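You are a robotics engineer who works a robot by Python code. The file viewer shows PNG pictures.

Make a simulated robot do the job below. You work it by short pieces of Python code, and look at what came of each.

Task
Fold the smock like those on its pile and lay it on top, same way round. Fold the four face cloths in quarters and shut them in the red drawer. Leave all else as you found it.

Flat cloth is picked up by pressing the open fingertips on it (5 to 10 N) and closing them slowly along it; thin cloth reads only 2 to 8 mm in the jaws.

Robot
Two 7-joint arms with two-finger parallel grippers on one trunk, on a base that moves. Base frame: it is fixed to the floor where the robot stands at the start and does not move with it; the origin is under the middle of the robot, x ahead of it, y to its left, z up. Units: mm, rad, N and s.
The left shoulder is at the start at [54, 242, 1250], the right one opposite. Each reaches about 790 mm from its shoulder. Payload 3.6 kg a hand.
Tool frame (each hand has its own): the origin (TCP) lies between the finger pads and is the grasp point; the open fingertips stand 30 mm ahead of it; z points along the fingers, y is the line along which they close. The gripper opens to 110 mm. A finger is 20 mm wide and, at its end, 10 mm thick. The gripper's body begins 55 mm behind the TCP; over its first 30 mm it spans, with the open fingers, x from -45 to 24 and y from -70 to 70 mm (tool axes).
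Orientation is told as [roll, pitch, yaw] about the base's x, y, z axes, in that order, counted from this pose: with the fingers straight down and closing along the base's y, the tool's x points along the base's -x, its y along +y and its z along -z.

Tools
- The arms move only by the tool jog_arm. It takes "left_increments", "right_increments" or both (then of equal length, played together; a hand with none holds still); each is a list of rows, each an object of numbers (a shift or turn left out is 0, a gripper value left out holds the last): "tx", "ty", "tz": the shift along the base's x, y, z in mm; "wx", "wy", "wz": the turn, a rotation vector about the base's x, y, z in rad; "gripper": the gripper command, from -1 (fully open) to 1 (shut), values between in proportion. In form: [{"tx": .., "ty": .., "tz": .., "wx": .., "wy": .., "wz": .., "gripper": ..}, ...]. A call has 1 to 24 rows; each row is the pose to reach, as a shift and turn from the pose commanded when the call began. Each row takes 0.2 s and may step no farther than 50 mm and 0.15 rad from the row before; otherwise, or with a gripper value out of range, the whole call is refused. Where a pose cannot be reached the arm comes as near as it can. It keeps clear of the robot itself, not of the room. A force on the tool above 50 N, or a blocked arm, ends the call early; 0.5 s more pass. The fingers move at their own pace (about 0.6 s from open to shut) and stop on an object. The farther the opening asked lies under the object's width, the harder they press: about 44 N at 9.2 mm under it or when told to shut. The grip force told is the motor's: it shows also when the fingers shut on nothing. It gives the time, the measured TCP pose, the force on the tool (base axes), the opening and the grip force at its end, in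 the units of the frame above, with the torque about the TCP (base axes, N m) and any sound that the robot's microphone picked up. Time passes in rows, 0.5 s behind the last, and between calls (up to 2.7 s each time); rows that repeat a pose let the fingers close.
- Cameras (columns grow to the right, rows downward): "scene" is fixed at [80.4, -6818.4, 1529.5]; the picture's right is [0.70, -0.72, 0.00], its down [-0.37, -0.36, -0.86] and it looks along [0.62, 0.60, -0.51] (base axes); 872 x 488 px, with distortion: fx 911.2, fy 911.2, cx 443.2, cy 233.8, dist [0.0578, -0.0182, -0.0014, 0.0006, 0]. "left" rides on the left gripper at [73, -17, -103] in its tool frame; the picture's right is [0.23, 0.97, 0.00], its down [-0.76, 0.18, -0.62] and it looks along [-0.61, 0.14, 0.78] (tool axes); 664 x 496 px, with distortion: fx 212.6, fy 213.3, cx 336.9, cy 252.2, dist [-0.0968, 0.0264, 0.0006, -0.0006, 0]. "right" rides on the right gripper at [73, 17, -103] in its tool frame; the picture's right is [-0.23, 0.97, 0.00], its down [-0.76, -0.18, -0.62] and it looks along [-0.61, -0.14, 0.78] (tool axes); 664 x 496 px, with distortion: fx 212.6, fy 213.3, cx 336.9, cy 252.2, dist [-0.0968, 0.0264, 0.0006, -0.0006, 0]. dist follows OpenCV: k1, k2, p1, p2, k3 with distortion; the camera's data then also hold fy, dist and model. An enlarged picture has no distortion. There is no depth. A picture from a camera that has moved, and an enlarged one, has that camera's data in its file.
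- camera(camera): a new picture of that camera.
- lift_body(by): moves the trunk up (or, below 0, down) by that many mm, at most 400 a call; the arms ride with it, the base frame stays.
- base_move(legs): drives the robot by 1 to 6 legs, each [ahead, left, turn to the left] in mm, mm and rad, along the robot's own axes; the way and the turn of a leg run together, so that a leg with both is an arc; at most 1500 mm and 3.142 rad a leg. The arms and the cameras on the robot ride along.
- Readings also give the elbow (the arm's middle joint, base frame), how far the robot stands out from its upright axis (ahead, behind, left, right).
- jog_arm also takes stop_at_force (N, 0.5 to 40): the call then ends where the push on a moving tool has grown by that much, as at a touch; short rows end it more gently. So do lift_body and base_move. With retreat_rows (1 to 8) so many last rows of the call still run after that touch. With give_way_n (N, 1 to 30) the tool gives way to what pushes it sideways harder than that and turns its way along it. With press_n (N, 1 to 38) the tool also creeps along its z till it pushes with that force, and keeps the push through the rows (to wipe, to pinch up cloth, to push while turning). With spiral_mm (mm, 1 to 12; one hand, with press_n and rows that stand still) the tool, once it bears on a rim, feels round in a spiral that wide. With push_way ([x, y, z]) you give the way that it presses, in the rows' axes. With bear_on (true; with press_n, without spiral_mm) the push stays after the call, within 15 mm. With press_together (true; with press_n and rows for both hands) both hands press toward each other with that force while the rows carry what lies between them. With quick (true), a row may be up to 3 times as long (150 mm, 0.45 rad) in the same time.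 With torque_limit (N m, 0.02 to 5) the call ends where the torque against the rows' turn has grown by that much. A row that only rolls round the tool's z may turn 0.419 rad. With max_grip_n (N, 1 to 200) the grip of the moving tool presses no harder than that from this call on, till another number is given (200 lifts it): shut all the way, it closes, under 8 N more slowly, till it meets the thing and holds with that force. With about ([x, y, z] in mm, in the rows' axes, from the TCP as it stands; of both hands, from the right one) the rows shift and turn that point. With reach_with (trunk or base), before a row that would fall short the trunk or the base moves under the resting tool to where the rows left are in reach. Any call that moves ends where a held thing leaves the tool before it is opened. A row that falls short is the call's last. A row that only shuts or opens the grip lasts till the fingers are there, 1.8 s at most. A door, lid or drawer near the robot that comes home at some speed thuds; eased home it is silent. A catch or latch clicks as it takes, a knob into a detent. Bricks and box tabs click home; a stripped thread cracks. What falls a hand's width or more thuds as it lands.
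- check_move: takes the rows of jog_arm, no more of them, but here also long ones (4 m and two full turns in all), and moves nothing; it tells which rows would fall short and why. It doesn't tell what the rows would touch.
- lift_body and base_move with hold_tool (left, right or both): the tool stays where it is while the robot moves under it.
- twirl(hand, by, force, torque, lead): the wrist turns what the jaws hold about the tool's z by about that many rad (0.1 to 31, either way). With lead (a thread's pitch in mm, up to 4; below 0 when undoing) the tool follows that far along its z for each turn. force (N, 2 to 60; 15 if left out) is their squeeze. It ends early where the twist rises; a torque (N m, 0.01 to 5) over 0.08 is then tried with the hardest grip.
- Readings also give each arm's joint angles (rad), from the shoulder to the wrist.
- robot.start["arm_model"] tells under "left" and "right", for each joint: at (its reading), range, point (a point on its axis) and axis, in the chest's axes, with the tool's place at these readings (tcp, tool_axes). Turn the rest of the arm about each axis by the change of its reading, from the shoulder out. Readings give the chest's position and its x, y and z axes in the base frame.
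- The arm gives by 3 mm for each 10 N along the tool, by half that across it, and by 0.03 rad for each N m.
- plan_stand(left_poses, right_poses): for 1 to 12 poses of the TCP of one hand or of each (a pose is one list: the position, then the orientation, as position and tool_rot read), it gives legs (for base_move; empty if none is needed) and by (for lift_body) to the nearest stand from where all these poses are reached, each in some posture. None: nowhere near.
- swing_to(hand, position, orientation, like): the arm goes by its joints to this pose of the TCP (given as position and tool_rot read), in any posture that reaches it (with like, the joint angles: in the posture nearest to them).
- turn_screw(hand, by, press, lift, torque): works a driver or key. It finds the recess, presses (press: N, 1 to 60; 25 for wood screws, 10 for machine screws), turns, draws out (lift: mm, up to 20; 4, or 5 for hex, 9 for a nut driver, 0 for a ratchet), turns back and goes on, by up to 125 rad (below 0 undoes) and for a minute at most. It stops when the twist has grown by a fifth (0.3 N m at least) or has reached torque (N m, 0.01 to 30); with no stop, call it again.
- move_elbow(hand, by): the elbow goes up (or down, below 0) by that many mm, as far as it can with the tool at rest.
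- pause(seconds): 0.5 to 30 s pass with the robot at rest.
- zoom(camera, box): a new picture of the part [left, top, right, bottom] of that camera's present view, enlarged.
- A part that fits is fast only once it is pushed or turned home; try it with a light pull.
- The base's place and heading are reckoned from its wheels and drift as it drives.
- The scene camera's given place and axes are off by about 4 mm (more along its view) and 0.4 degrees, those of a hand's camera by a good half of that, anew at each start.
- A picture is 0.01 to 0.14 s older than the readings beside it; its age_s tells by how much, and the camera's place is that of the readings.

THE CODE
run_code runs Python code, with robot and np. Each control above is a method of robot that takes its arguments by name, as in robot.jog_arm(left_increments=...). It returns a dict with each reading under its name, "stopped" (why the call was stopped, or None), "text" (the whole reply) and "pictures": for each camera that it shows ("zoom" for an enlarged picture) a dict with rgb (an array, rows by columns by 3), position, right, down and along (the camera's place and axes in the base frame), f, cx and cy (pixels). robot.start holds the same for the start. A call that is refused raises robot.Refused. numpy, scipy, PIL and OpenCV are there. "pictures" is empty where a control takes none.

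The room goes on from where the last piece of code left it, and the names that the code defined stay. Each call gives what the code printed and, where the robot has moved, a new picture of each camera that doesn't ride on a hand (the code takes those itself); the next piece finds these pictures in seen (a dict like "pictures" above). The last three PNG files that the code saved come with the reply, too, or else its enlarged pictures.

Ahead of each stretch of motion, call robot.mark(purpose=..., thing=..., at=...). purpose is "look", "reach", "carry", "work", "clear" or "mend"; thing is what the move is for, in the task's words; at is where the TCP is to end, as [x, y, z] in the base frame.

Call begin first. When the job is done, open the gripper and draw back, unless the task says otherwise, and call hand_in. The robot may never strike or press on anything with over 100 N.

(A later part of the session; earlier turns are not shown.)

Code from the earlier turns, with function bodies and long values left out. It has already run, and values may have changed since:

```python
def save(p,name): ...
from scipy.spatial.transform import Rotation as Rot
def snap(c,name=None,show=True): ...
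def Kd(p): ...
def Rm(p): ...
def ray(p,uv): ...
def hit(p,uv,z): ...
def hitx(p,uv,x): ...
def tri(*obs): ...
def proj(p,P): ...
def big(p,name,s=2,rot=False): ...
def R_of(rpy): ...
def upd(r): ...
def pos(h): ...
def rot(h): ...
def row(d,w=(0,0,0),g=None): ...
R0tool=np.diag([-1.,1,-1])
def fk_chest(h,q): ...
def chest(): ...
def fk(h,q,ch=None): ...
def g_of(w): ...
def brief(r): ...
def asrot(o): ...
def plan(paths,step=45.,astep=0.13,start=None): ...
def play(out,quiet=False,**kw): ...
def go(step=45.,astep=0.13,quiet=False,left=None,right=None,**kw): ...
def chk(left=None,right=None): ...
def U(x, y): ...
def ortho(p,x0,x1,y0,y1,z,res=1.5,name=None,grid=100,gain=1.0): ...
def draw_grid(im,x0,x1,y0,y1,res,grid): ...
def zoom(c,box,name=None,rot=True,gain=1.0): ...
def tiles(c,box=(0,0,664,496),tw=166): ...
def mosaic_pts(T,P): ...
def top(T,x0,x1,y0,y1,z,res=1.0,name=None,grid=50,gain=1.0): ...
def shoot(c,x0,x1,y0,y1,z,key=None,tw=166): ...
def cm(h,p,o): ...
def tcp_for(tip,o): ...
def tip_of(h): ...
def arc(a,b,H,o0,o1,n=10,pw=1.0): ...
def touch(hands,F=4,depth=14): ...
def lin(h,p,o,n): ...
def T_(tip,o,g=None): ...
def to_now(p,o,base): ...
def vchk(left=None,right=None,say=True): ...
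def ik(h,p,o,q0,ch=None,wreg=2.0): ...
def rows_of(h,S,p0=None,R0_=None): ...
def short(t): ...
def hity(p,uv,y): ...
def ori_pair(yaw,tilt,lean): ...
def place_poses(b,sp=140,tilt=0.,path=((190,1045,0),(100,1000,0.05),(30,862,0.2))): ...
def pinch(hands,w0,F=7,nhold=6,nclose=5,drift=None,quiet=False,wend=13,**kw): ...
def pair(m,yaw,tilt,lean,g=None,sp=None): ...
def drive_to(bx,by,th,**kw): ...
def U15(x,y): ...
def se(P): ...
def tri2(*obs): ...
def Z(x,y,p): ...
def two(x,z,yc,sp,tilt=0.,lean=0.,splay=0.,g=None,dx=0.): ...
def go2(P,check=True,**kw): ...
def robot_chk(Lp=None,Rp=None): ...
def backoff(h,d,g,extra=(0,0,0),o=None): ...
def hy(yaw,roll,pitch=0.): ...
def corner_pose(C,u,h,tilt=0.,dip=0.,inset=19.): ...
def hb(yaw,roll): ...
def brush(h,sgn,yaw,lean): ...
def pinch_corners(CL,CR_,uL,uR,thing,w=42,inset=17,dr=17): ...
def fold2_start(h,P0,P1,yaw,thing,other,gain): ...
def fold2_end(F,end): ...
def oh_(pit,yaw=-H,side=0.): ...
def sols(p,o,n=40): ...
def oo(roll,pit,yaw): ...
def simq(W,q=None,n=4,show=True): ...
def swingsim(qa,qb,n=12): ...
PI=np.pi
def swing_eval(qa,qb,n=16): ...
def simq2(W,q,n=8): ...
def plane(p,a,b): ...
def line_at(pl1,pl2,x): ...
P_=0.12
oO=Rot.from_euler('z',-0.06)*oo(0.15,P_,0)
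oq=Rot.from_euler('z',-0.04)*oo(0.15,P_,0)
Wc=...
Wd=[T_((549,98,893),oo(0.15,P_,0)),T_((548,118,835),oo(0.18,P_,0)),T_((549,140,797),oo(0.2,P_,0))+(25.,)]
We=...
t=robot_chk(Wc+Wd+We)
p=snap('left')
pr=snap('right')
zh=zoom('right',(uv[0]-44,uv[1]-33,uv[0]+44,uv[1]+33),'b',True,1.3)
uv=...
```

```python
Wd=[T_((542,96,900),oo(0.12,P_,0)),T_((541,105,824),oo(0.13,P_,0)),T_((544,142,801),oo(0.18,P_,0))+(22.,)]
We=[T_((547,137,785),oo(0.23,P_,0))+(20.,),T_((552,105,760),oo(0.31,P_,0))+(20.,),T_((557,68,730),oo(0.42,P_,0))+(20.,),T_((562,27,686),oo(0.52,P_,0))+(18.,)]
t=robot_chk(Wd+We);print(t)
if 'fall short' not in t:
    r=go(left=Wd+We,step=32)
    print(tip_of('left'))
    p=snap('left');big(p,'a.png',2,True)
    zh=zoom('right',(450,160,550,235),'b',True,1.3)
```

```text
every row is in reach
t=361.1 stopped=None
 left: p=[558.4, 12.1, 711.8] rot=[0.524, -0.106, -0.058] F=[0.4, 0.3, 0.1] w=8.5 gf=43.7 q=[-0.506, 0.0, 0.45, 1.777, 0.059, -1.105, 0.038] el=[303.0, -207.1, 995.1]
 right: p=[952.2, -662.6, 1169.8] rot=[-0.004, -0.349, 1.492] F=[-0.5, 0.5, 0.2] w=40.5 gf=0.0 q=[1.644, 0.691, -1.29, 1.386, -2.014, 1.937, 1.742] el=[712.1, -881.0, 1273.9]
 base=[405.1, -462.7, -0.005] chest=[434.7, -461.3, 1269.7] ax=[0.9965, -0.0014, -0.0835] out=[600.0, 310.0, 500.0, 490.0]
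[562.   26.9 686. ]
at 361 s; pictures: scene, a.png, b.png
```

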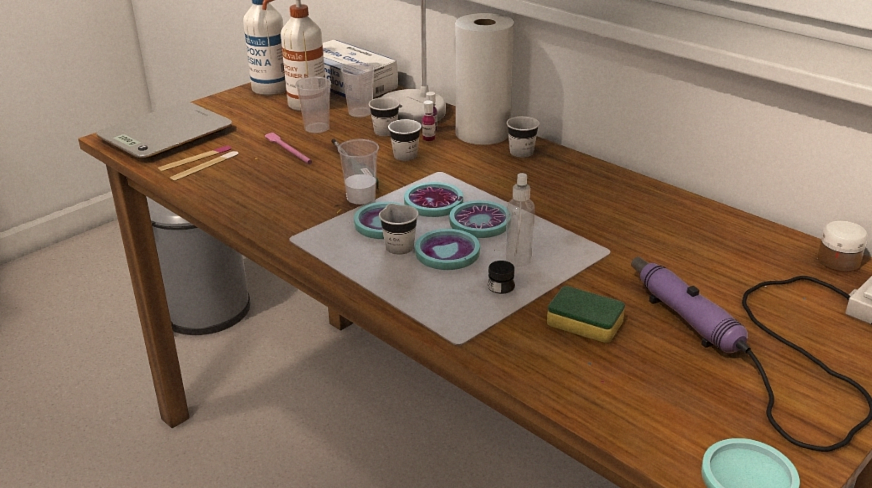

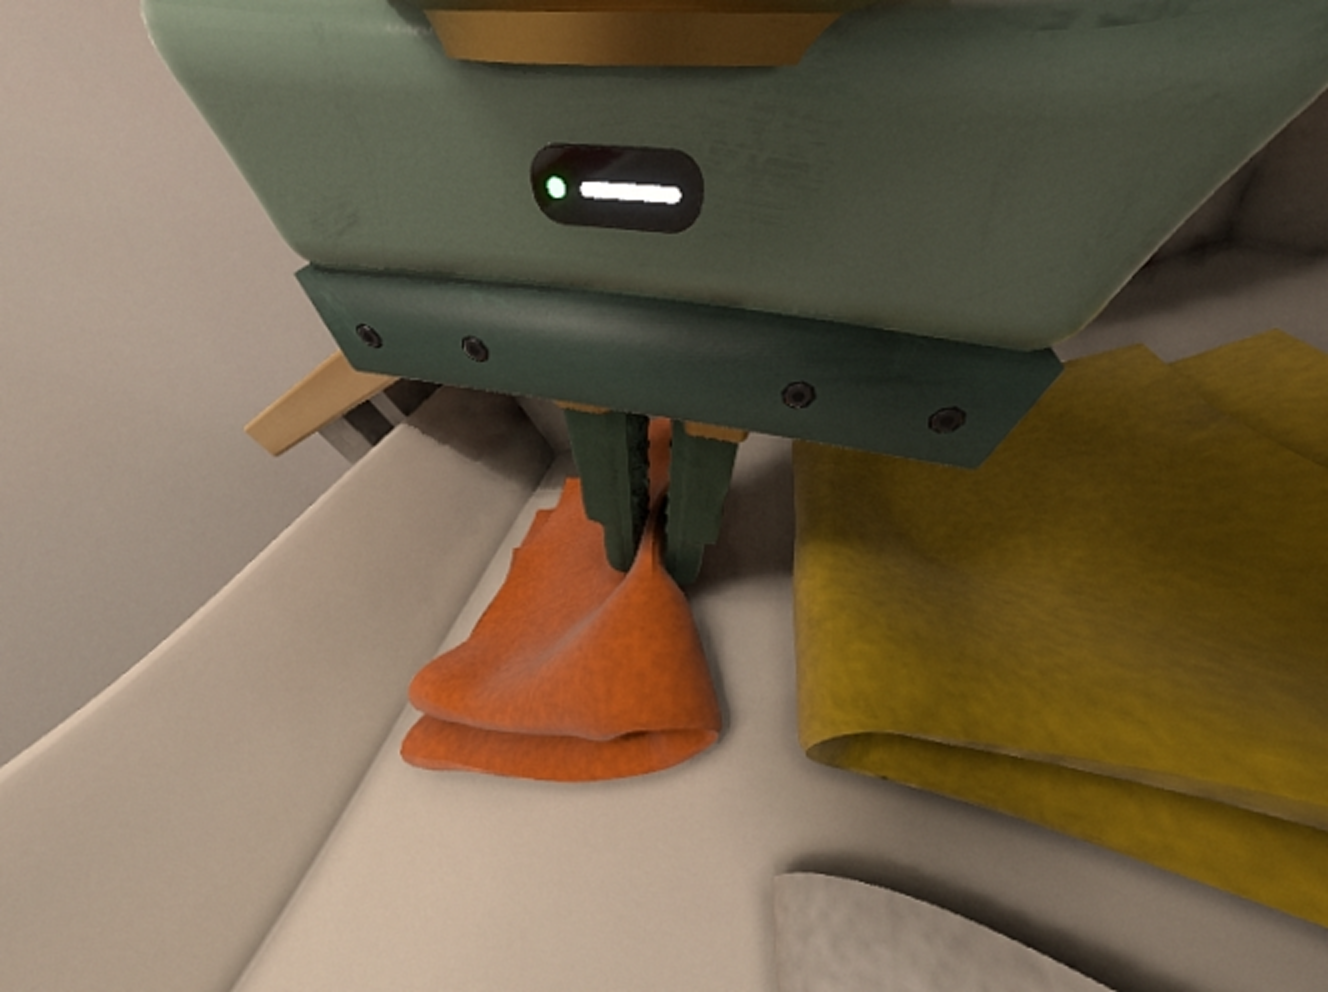

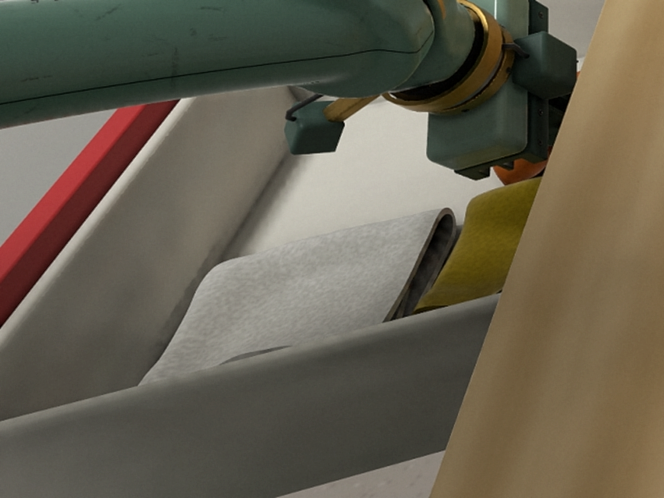

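```python
oE=oo(0.52,P_,0);zE=(oE.as_matrix()@R0tool)[:,2]
tp=np.array([562,24,683.])
Wr=[T_(tp,oE,g_of(19)),T_(tp-zE*8+[0,-3,0],oE,g_of(26)),T_(tp-zE*22+[0,-5,0],oE,g_of(30)),T_(tp-zE*50+[0,-6,0],oE,g_of(32))+(18.,)]
oB=oo(-0.15,0,-PI)
Wy=[T_((555,5,800),oo(0.3,0.15,-0.1),g_of(46)),T_((640,-30,870),oo(0.1,0.12,-0.6),g_of(46)),T_((770,-200,895),oo(-0.05,0.05,-1.6),g_of(46)),T_((805,-420,900),oo(-0.12,0,-2.6),g_of(46)),T_((805,-553,888),oB,g_of(46))]
Wk=[T_((800,-556,803),oB),T_((800,-590,900),oB),T_((800,-540,940),oo(-0.15,0,-3.0)),T_((790,-250,940),oo(-0.05,0,-1.8)),T_((680,0,940),oo(0.05,0,-0.8)),T_((520,90,925),oo(0.12,0,-0.1)),T_((430,105,824),oo(0.13,0,0)),T_((420,142,800),oo(0.18,0,0)),T_((420,27,686),oo(0.52,0,0))]
t=robot_chk(Wr+Wy+Wk);print(t)
_=simq(Wr[-1:]+Wy+Wk,n=5)
```

```text
every row is in reach
[552. -21. 752.] [-0.6 -0.1  0.4  2.   0.1 -1.2  0. ] [ 284. -238. 1006.] 0.0 0.0
[551.  -4. 828.] [-0.7  0.   0.6  2.2  0.7 -1.6 -0.1] [ 264. -190. 1021.] 0.0 0.0
[636. -33. 900.] [-0.4  0.4  0.5  2.3  1.3 -2.3  0.1] [ 337.  -88. 1009.] 0.0 0.0
[ 769. -199.  925.] [ 0.2  0.5 -0.2  2.1  1.7 -2.6  0. ] [ 521.  -71. 1001.] 0.0 0.0
[ 805. -416.  930.] [ 0.5  0.  -0.6  1.8  1.6 -2.8 -0.6] [ 602. -231.  992.] 0.0 0.0
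[ 805. -549.  918.] [ 0.6 -0.2 -0.8  1.4  1.2 -2.3 -1.3] [ 630. -305. 1023.] 0.0 0.0
[ 800. -552.  833.] [ 0.6 -0.2 -0.9  1.2  1.  -1.9 -1.6] [ 621. -295. 1014.] 0.0 0.0
[ 800. -586.  930.] [ 0.7 -0.3 -0.8  1.3  1.2 -2.3 -1.3] [ 634. -334. 1038.] 0.0 0.0
[ 800. -536.  970.] [ 0.7 -0.2 -0.8  1.6  1.5 -2.7 -0.9] [ 633. -309. 1027.] 0.0 0.0
[ 790. -249.  970.] [ 0.6  0.7 -0.7  2.1  2.  -2.5  0.1] [ 606.  -37. 1064.] 0.0 0.0
[680.  -1. 970.] [-0.4  1.   0.5  2.2  1.9 -2.2  0.3] [ 400.   47. 1113.] 0.0 0.0
[520.  86. 955.] [-0.8  0.5  1.1  2.2  1.7 -2.3  0.3] [ 265.  -57. 1078.] 0.0 0.0
[430. 101. 854.] [-0.7  0.1  1.1  2.   1.2 -1.9 -0.2] [ 254. -153. 1037.] 0.0 0.0
[420. 137. 830.] [-0.6  0.2  1.1  1.8  1.1 -1.8 -0.4] [ 265. -142. 1031.] 0.0 0.0
[420.  12. 712.] [-0.6 -0.3  0.9  1.8  0.1 -0.9 -0.5] [ 289. -301. 1015.] 0.0 0.0
at 361 s; pictures: scene
```

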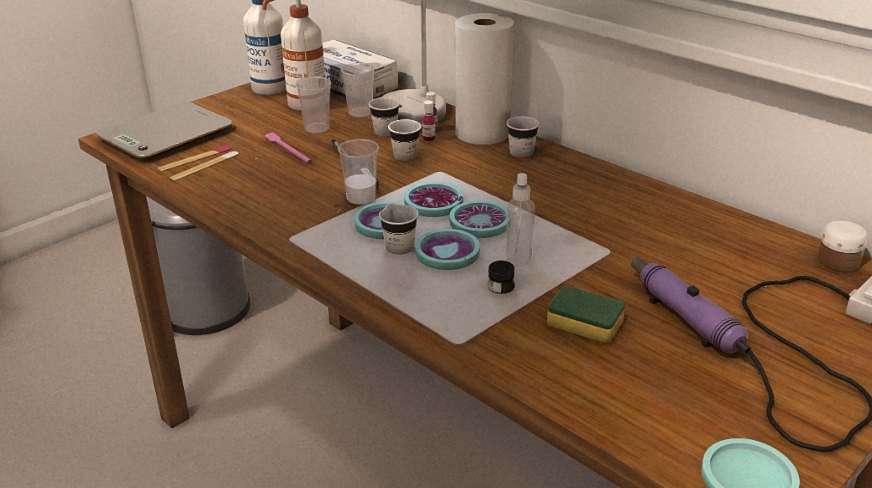

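```python
robot.mark(purpose='clear',thing='orange face cloth',at=Wr[-1][0].tolist())
r=go(left=Wr,quiet=True)
pw=snap('left','orange_in',False)
robot.mark(purpose='reach',thing='blue face cloth',at=Wy[-1][0].tolist())
r=go(left=Wy,astep=0.145)
big(pw,'c.png',2,True)
T=shoot('left',700,900,-700,-500,815,'bb');top(T,700,900,-700,-500,816,0.3,'b.png')
big(T[0],'a.png',2,True)
```

```text
t=368.6 stopped=None
 left: p=[804.4, -549.8, 917.1] rot=[0.148, 0.0, -3.14] F=[0.2, 0.0, 0.2] w=45.6 gf=0.0 q=[0.728, -0.136, -0.949, 1.438, 1.335, -2.225, -1.283] el=[651.9, -285.8, 1035.1]
 right: p=[952.3, -662.5, 1169.7] rot=[-0.004, -0.349, 1.492] F=[-0.3, 0.6, 0.3] w=40.5 gf=0.0 q=[1.642, 0.691, -1.29, 1.386, -2.014, 1.936, 1.742] el=[712.1, -881.0, 1273.9]
 base=[405.1, -462.6, -0.005] chest=[434.7, -461.5, 1270.4] ax=[0.9965, -0.0013, -0.0832] out=[600.0, 310.0, 300.0, 490.0]
at 369 s; pictures: scene, c.png, b.png, a.png
```

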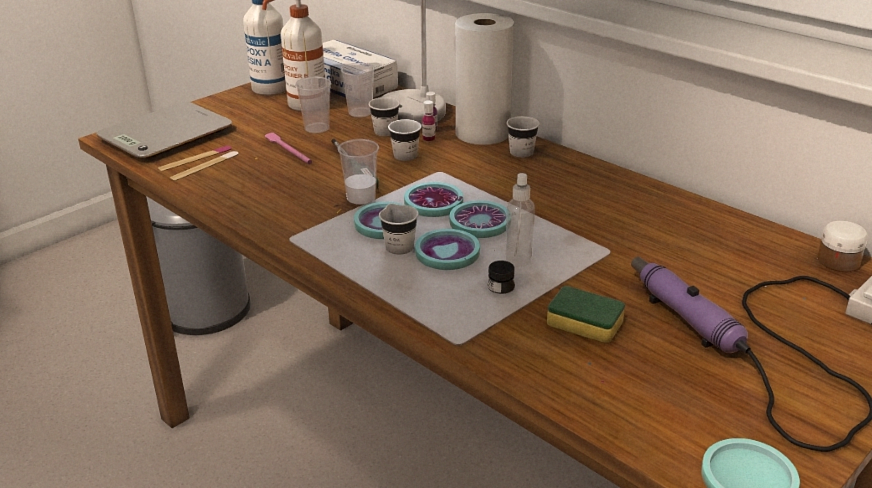

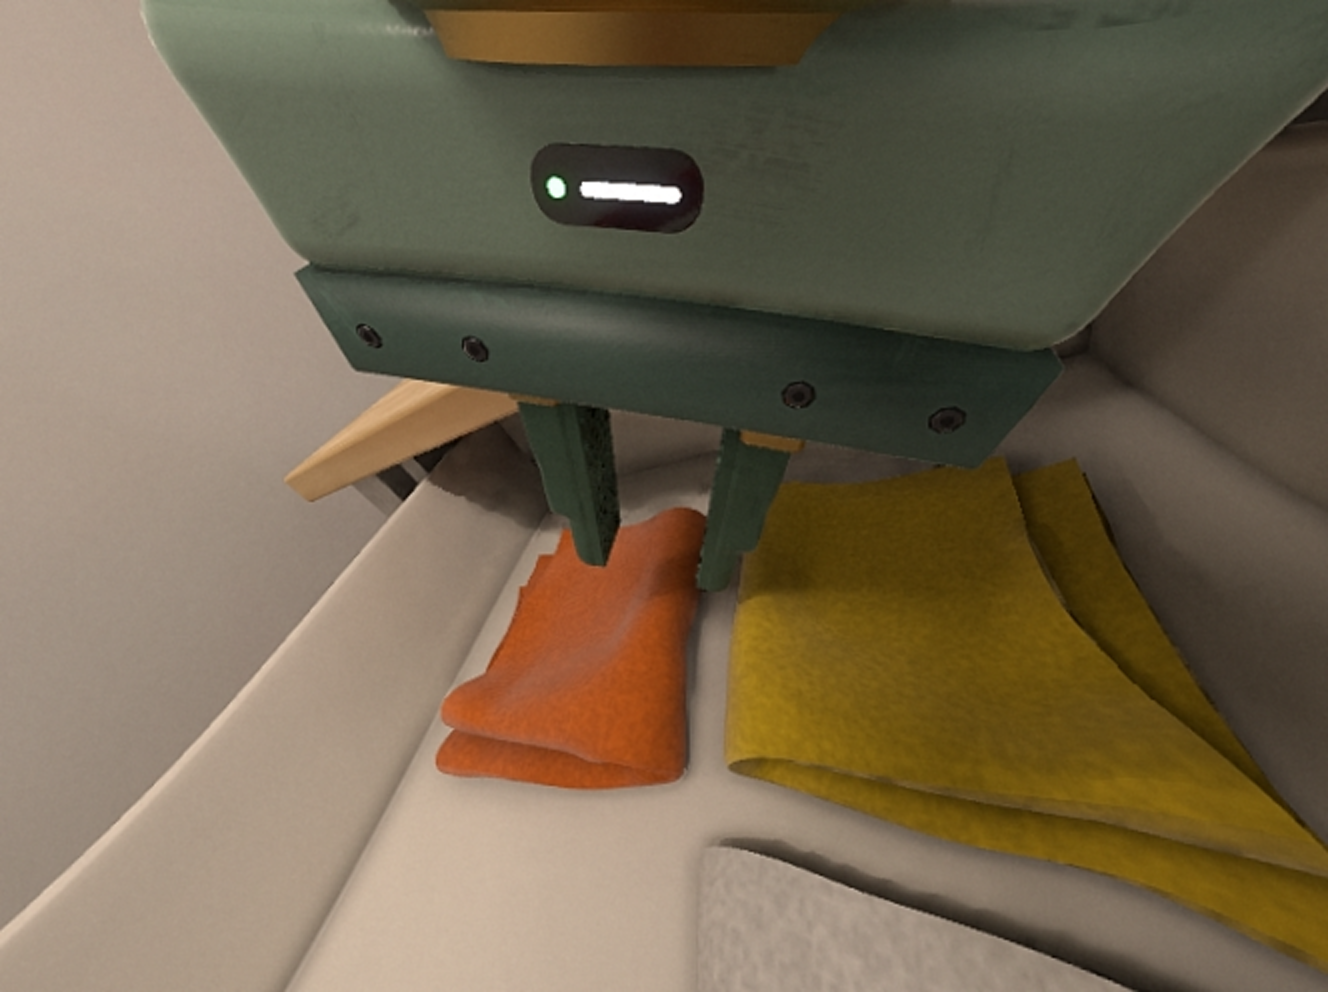

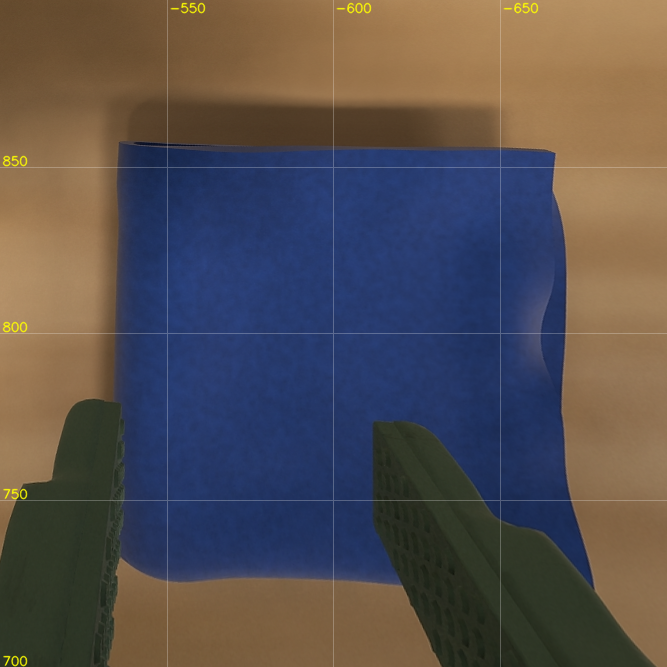

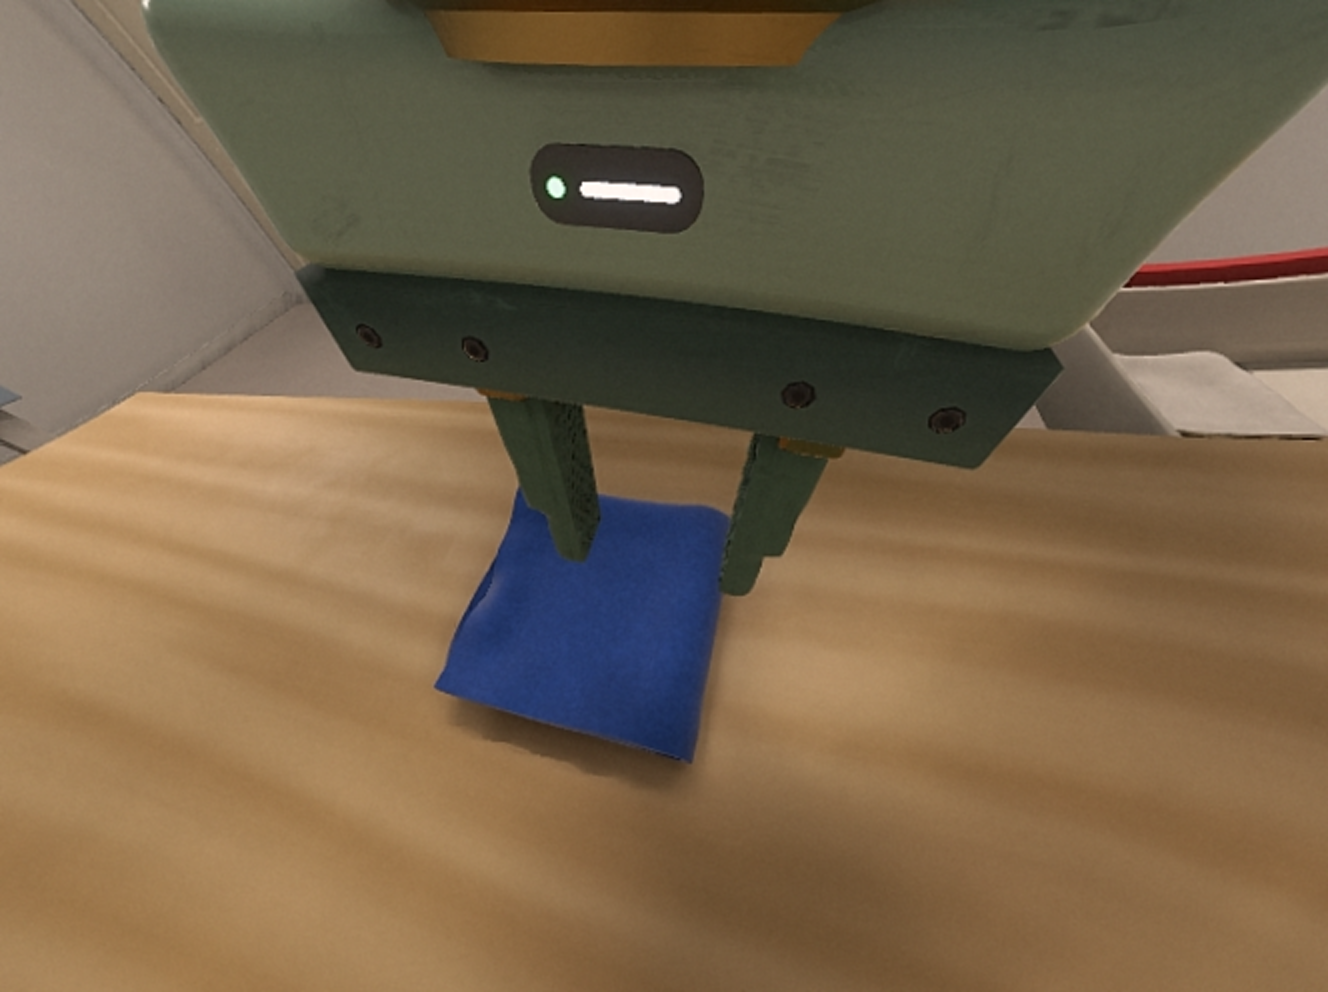

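```python
pr=snap('right');uv=proj(pr,np.array([795,-605,815.]));print(uv)
zb=zoom('right',(uv[0]-90,max(uv[1]-68,0),uv[0]+90,uv[1]+68),'a',True,1.5)
T2=shoot('right',700,900,-700,-500,812,'bb2');top(T2,700,900,-700,-500,810,0.3,'b.png',gain=1.5);
```

```text
[420.7  66.5]
at 369 s; pictures: a.png, b.png
```

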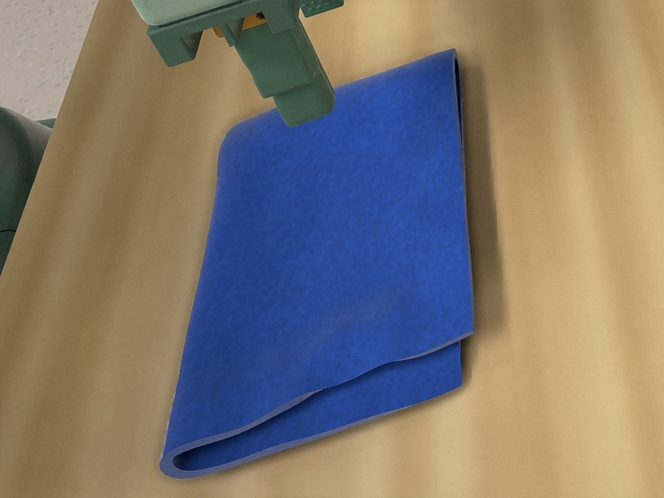

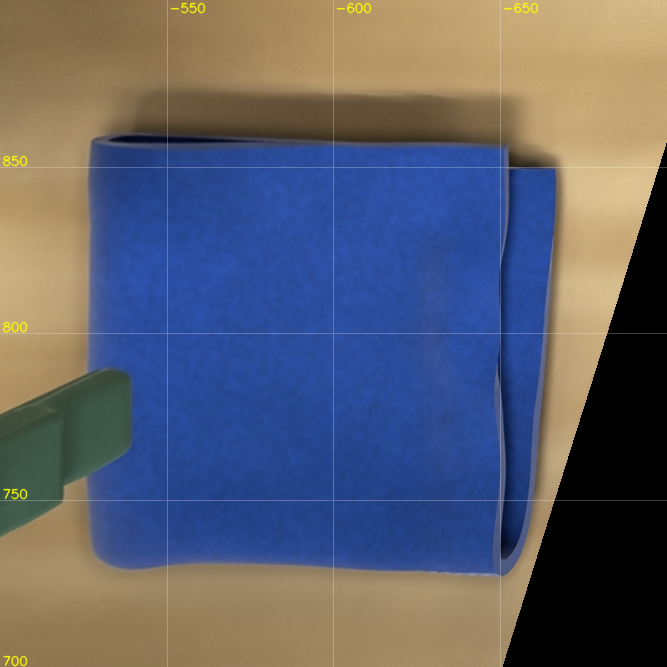

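```python
oB=oo(-0.14,0,-PI)
Wp=[T_((796,-555,840),oB,g_of(50)),T_((794,-555,815),oB,g_of(50))+(15.,)]
t=robot_chk(Wp+[T_((794,-563,803),oB)]);print(t)
assert 'fall short' not in t
robot.mark(purpose='reach',thing='blue face cloth',at=Wp[-1][0].tolist())
r=go(left=Wp,quiet=True)
print(r['left_force'],tip_of('left'))
robot.mark(purpose='work',thing='blue face cloth',at=tcp_for((794,-564,807),oB).tolist())
r=pinch(['left'],50,F=9,nhold=7,nclose=6,drift={'left':(0,-9,0)},wend=18,push_way=[0,0,-1])
print(tip_of('left'))
p=snap('left');big(p,'a.png',2,True)
zb=zoom('right',(uv[0]-90,max(uv[1]-68,0),uv[0]+90,uv[1]+68),'b',True,1.5)
```

```text
every row is in reach
[0.0, -0.3, 0.8] [ 794.3 -554.3  814.9]
t=374.2 stopped=None
 left: p=[794.9, -558.3, 840.7] rot=[0.148, 0.0, -3.141] F=[-0.7, 2.8, 9.2] w=9.2 gf=43.7 q=[0.67, -0.141, -1.033, 1.257, 1.112, -1.888, -1.501] el=[636.1, -289.0, 1023.2]
 right: p=[951.9, -662.3, 1170.0] rot=[-0.004, -0.349, 1.492] F=[-0.5, 0.4, 0.3] w=40.5 gf=0.1 q=[1.642, 0.691, -1.29, 1.386, -2.014, 1.936, 1.742] el=[712.1, -881.0, 1273.9]
 base=[405.1, -462.6, -0.005] chest=[434.2, -461.3, 1270.5] ax=[0.9966, -0.0013, -0.0827] out=[600.0, 310.0, 300.0, 490.0]
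[ 794.9 -562.7  811. ]
at 374 s; pictures: scene, a.png, b.png
```

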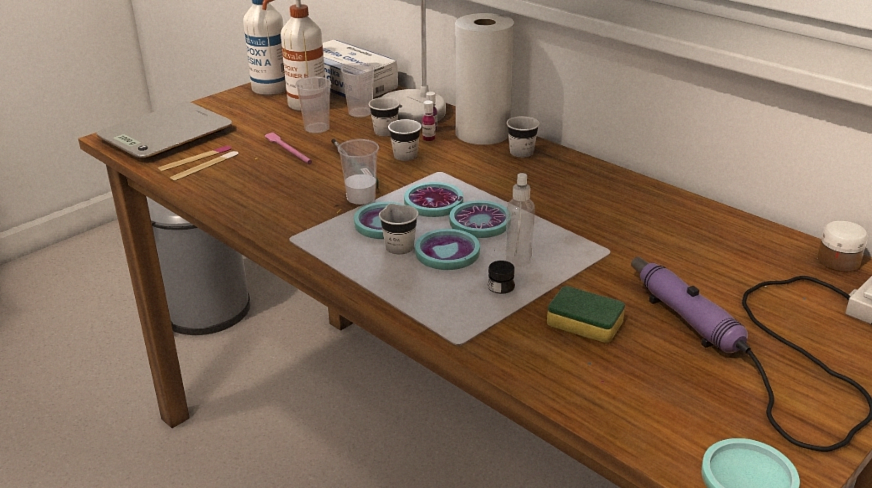

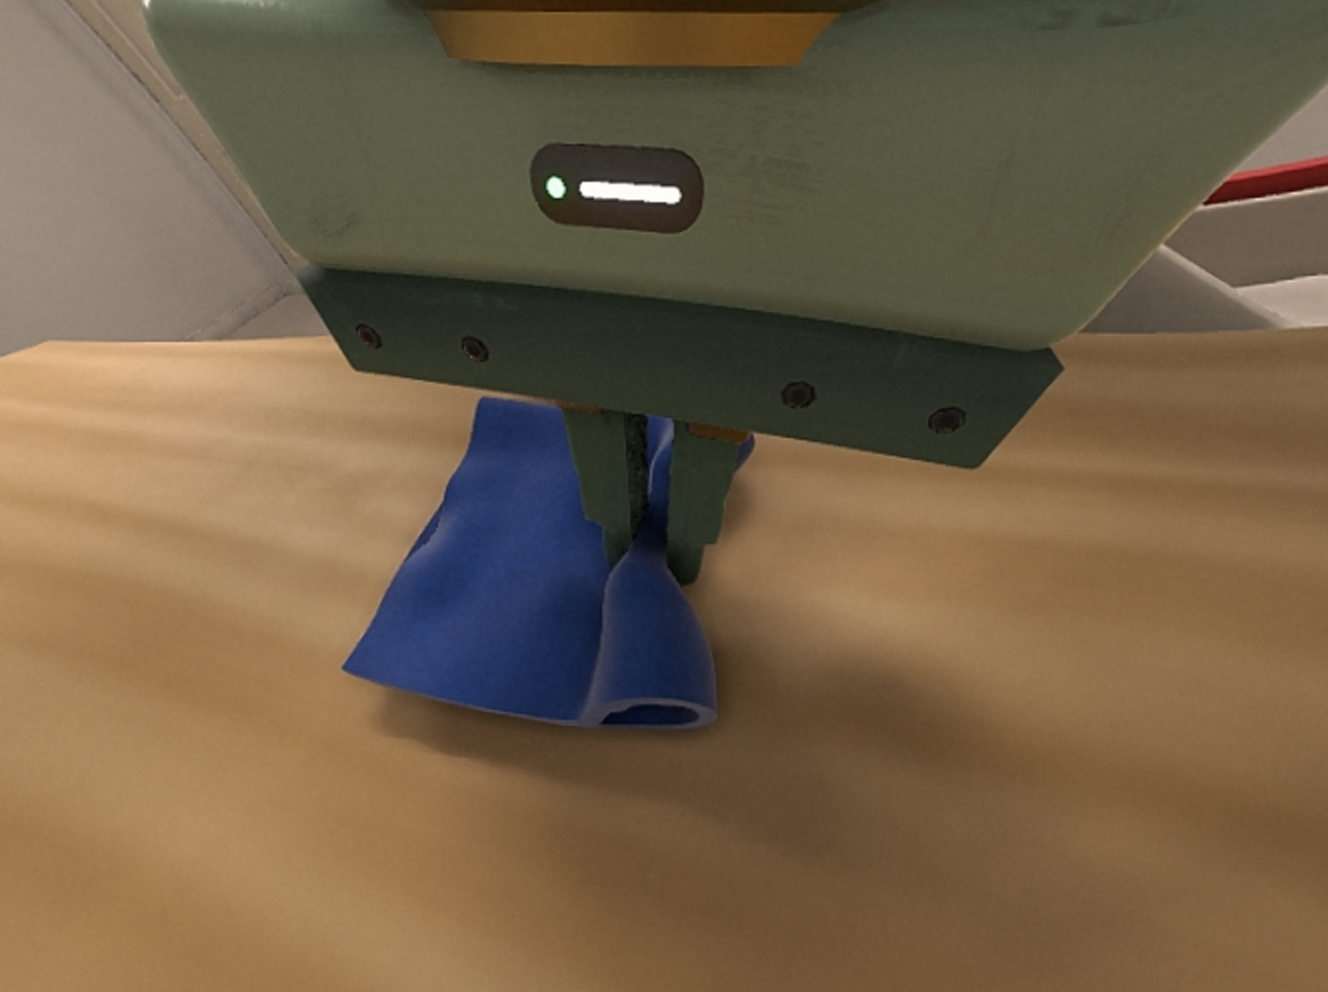

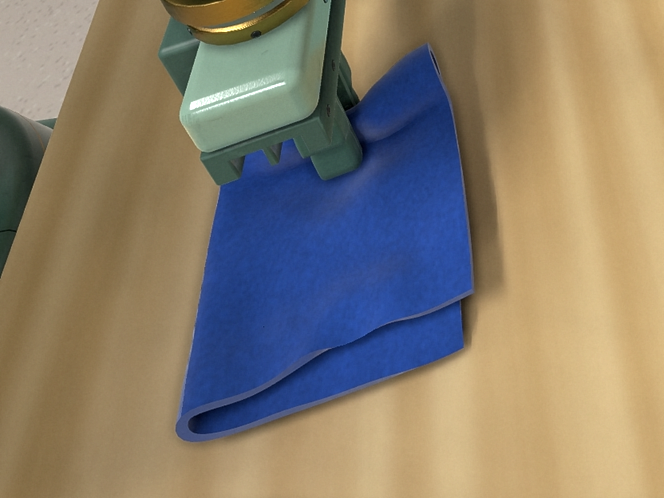

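```python
Wc=[T_((795,-573,840),oB),T_((795,-592,895),oB),T_((797,-555,936),oo(-0.14,0,-3.0)),T_((790,-250,938),oo(-0.05,0,-1.8))+(36.,),T_((680,-10,938),oo(0.05,0,-0.8))+(36.,),T_((540,75,928),oo(0.12,0,-0.15))+(36.,),T_((450,95,885),oo(0.12,0,0))]
Wd=[T_((424,105,824),oo(0.13,0,0)),T_((420,142,800),oo(0.18,0,0)),T_((420,27,686),oo(0.52,0,0))]
t=robot_chk(Wc+Wd);print(t)
assert 'fall short' not in t
robot.mark(purpose='carry',thing='blue face cloth',at=Wd[-1][0].tolist())
r=go(left=Wc,step=30)
p=snap('left');big(p,'a.png',2,True)
pr=snap('right');uv=proj(pr,tip_of('left')-[0,0,45]);print(uv,tip_of('left'))
zh=zoom('right',(uv[0]-44,uv[1]-33,uv[0]+44,uv[1]+33),'b',True,1.3)
T=shoot('left',320,660,-210,180,680,'in3');top(T,320,660,-210,180,678,0.5,'c.png',gain=1.4);
```

```text
every row is in reach
t=382.0 stopped=None
 left: p=[450.1, 91.3, 910.9] rot=[0.112, 0.0, 0.0] F=[0.4, 0.0, -0.2] w=8.5 gf=43.7 q=[0.548, 2.093, -1.857, 2.157, 0.81, -0.344, 0.791] el=[388.1, 65.1, 1382.9]
 right: p=[952.2, -662.6, 1169.8] rot=[-0.004, -0.349, 1.492] F=[-0.1, 0.7, 0.4] w=40.5 gf=0.1 q=[1.642, 0.691, -1.29, 1.386, -2.014, 1.936, 1.742] el=[712.1, -881.0, 1273.9]
 base=[405.1, -462.6, -0.005] chest=[434.5, -461.4, 1270.5] ax=[0.9965, -0.0014, -0.0831] out=[600.0, 310.0, 600.0, 490.0]
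[502.1 246.4] [450.1  94.7 881.1]
at 383 s; pictures: scene, a.png, b.png, c.png
```

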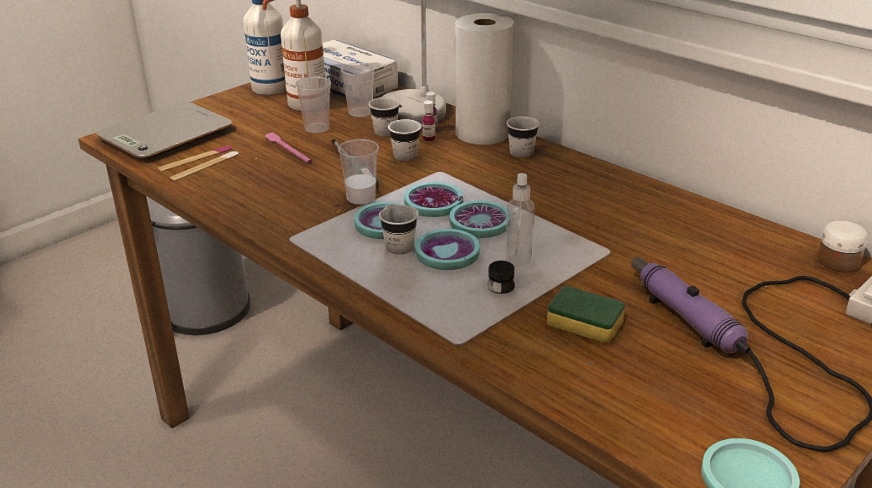

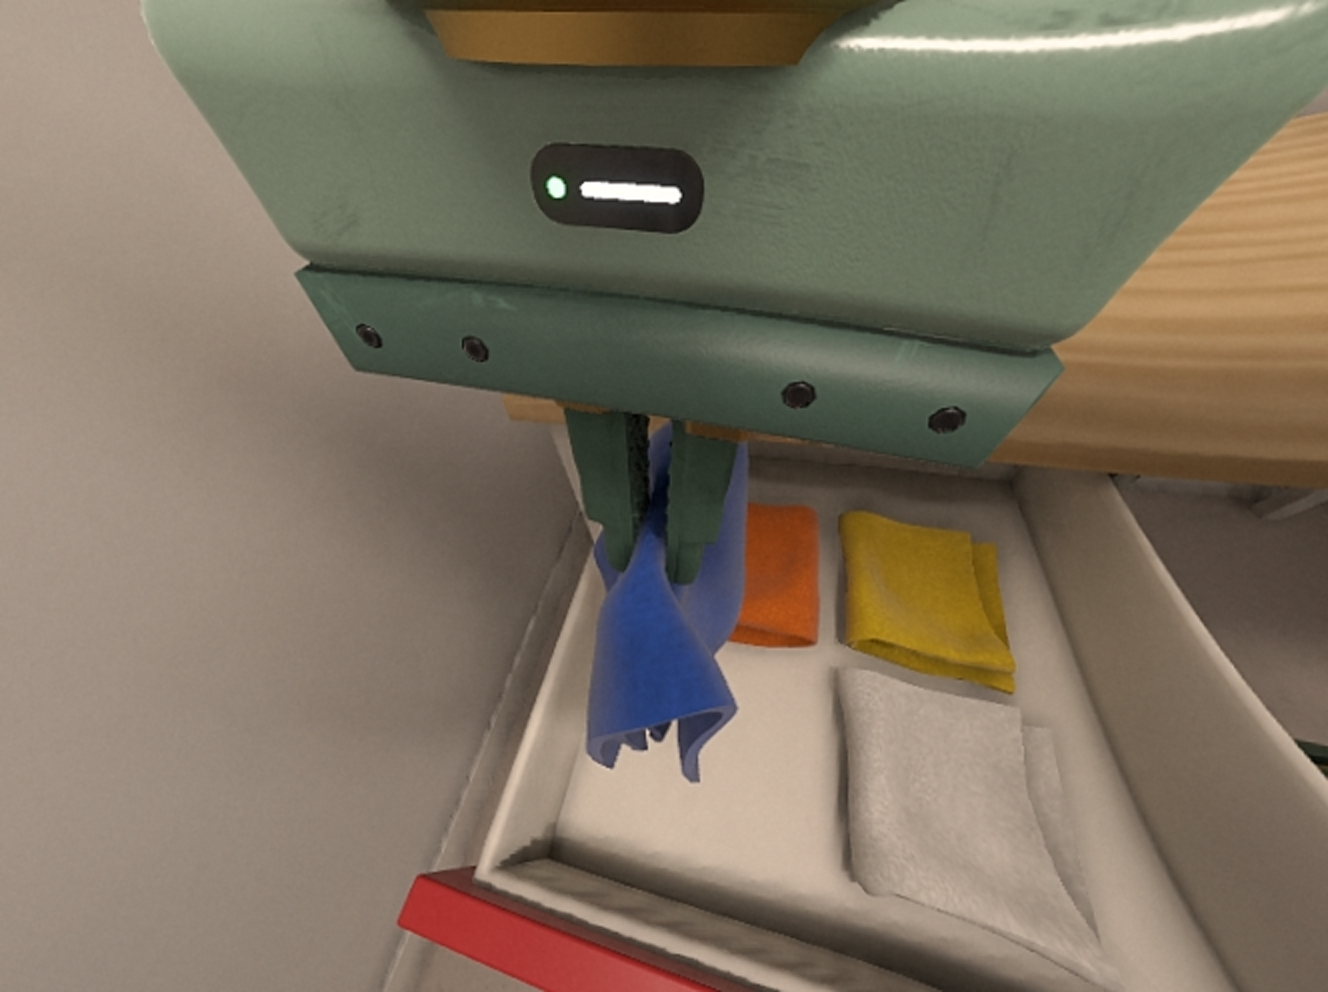

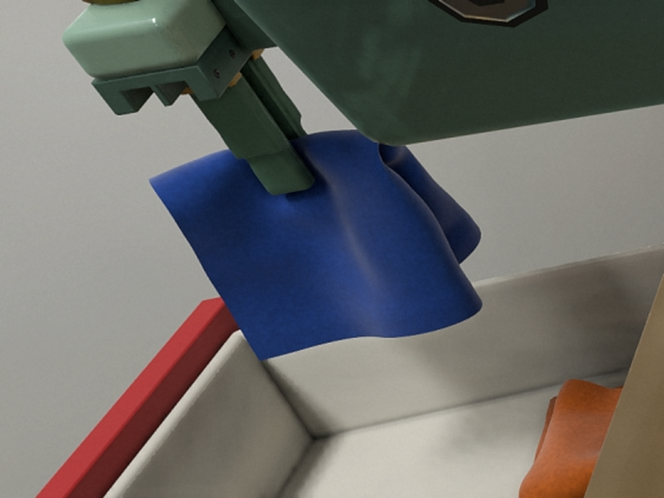

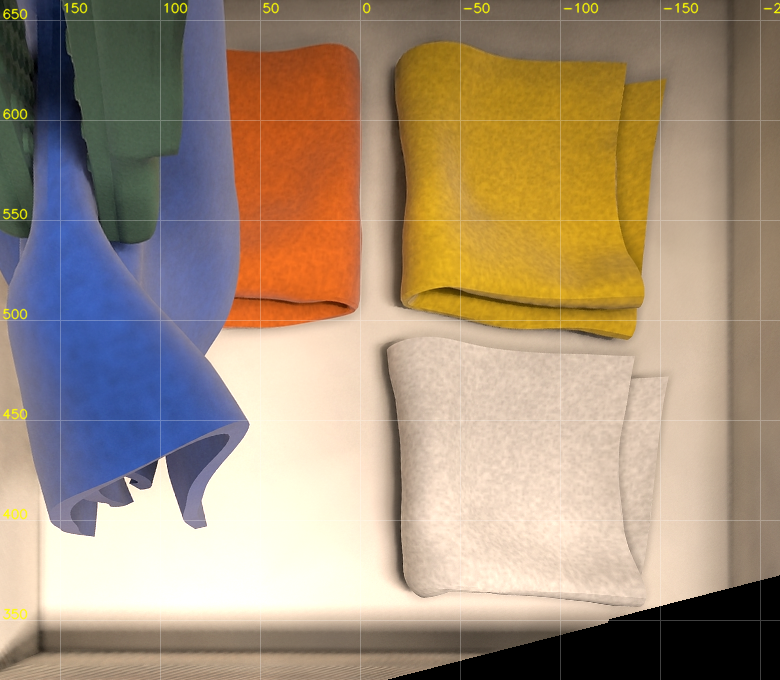

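```python
print(tri((p,U(695,778)),(zh,Z(262,358,zh))),tri((p,U(737,707)),(zh,Z(150,180,zh))))
for uv,y in [((482,305),60),((370,336),90),((480,235),120)]:
    print(uv,hity(zh,Z(*uv,zh),y).round(0))
Wd=[T_((426,110,826),oo(0.15,0,0)),T_((421,142,792),oo(0.2,0,0))+(22.,)]
We=[T_((420,139,775),oo(0.24,0,0))+(20.,),T_((420,106,752),oo(0.32,0,0))+(20.,),T_((420,69,724),oo(0.42,0,0))+(20.,),T_((420,27,685),oo(0.52,0,0))+(18.,)]
t=robot_chk(Wd+We);print(t)
_=simq(Wd+We)
```

```text
(array([392.3,  72.7, 783. ]), [0.8, 0.8]) (array([400.7,  62.2, 908.7]), [2.7, 2.7])
(482, 305) [519.  60. 795.]
(370, 336) [440.  90. 773.]
(480, 235) [509. 120. 812.]
every row is in reach
[426. 106. 856.] [ 0.9  2.  -2.2  2.   0.6 -0.4  1. ] [ 372.   77. 1328.] 0.0 0.0
[421. 136. 821.] [ 1.1  1.9 -2.4  1.8  0.5 -0.3  1.1] [ 379.   84. 1294.] 0.0 0.0
[420. 132. 804.] [ 1.2  1.8 -2.6  1.8  0.3 -0.4  1.3] [ 387.   86. 1276.] 0.0 0.0
[420.  97. 780.] [ 1.   1.6 -2.6  1.9  0.  -0.7  1.9] [ 447.   93. 1244.] 0.0 0.0
[420.  57. 751.] [ 0.8  1.3 -2.5  1.9  0.1 -1.1  2.2] [ 498.   79. 1185.] 0.0 0.0
[420.  12. 711.] [ 0.7  1.1 -2.4  1.8  0.4 -1.4  2.4] [ 527.   43. 1114.] 0.0 0.0
at 383 s; pictures: scene
```

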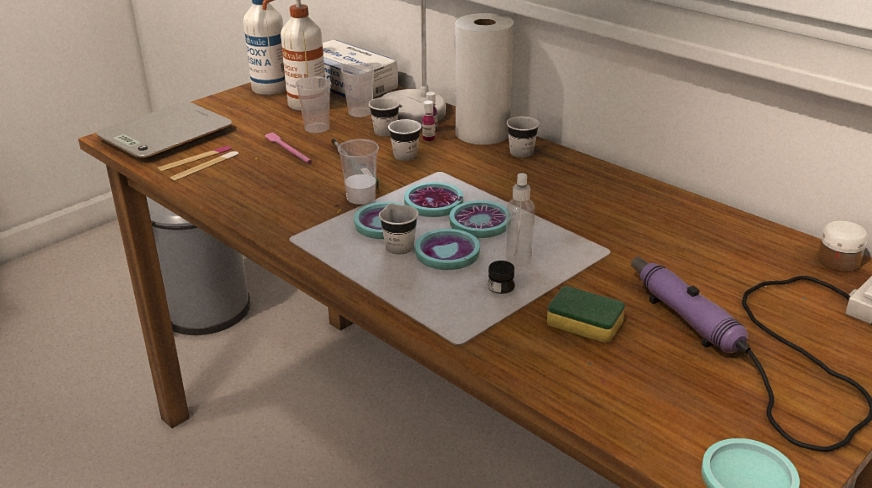

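```python
Wd=[T_((425,112,828),oo(0.17,0,0)),T_((419,147,787),oo(0.28,0,0))+(22.,)]
We=[T_((419,143,771),oo(0.32,0,0))+(20.,),T_((419,108,749),oo(0.37,0,0))+(20.,),T_((419,69,722),oo(0.44,0,0))+(20.,),T_((419,24,685),oo(0.52,0,0))+(18.,)]
t=robot_chk(Wd+We);print(t)
if 'fall short' not in t:
    r=go(left=Wd+We,step=32)
    print(tip_of('left'))
    p=snap('left');big(p,'a.png',2,True)
    zh=zoom('right',(460,165,560,240),'b',True,1.3)
```

```text
every row is in reach
t=386.5 stopped=None
 left: p=[418.5, 8.1, 711.6] rot=[0.522, 0.0, 0.002] F=[0.6, 0.5, 0.0] w=8.5 gf=44.2 q=[0.424, 1.138, -2.122, 1.813, 0.356, -1.374, 2.251] el=[492.0, 53.0, 1120.1]
 right: p=[952.2, -662.5, 1169.9] rot=[-0.004, -0.349, 1.492] F=[-0.2, 0.9, 0.5] w=40.5 gf=0.0 q=[1.641, 0.691, -1.29, 1.386, -2.014, 1.936, 1.742] el=[712.1, -881.0, 1273.9]
 base=[405.1, -462.6, -0.005] chest=[434.4, -461.4, 1270.7] ax=[0.9966, -0.0014, -0.0828] out=[600.0, 310.0, 590.0, 490.0]
[418.5  23.1 685.6]
at 387 s; pictures: scene, a.png, b.png
```

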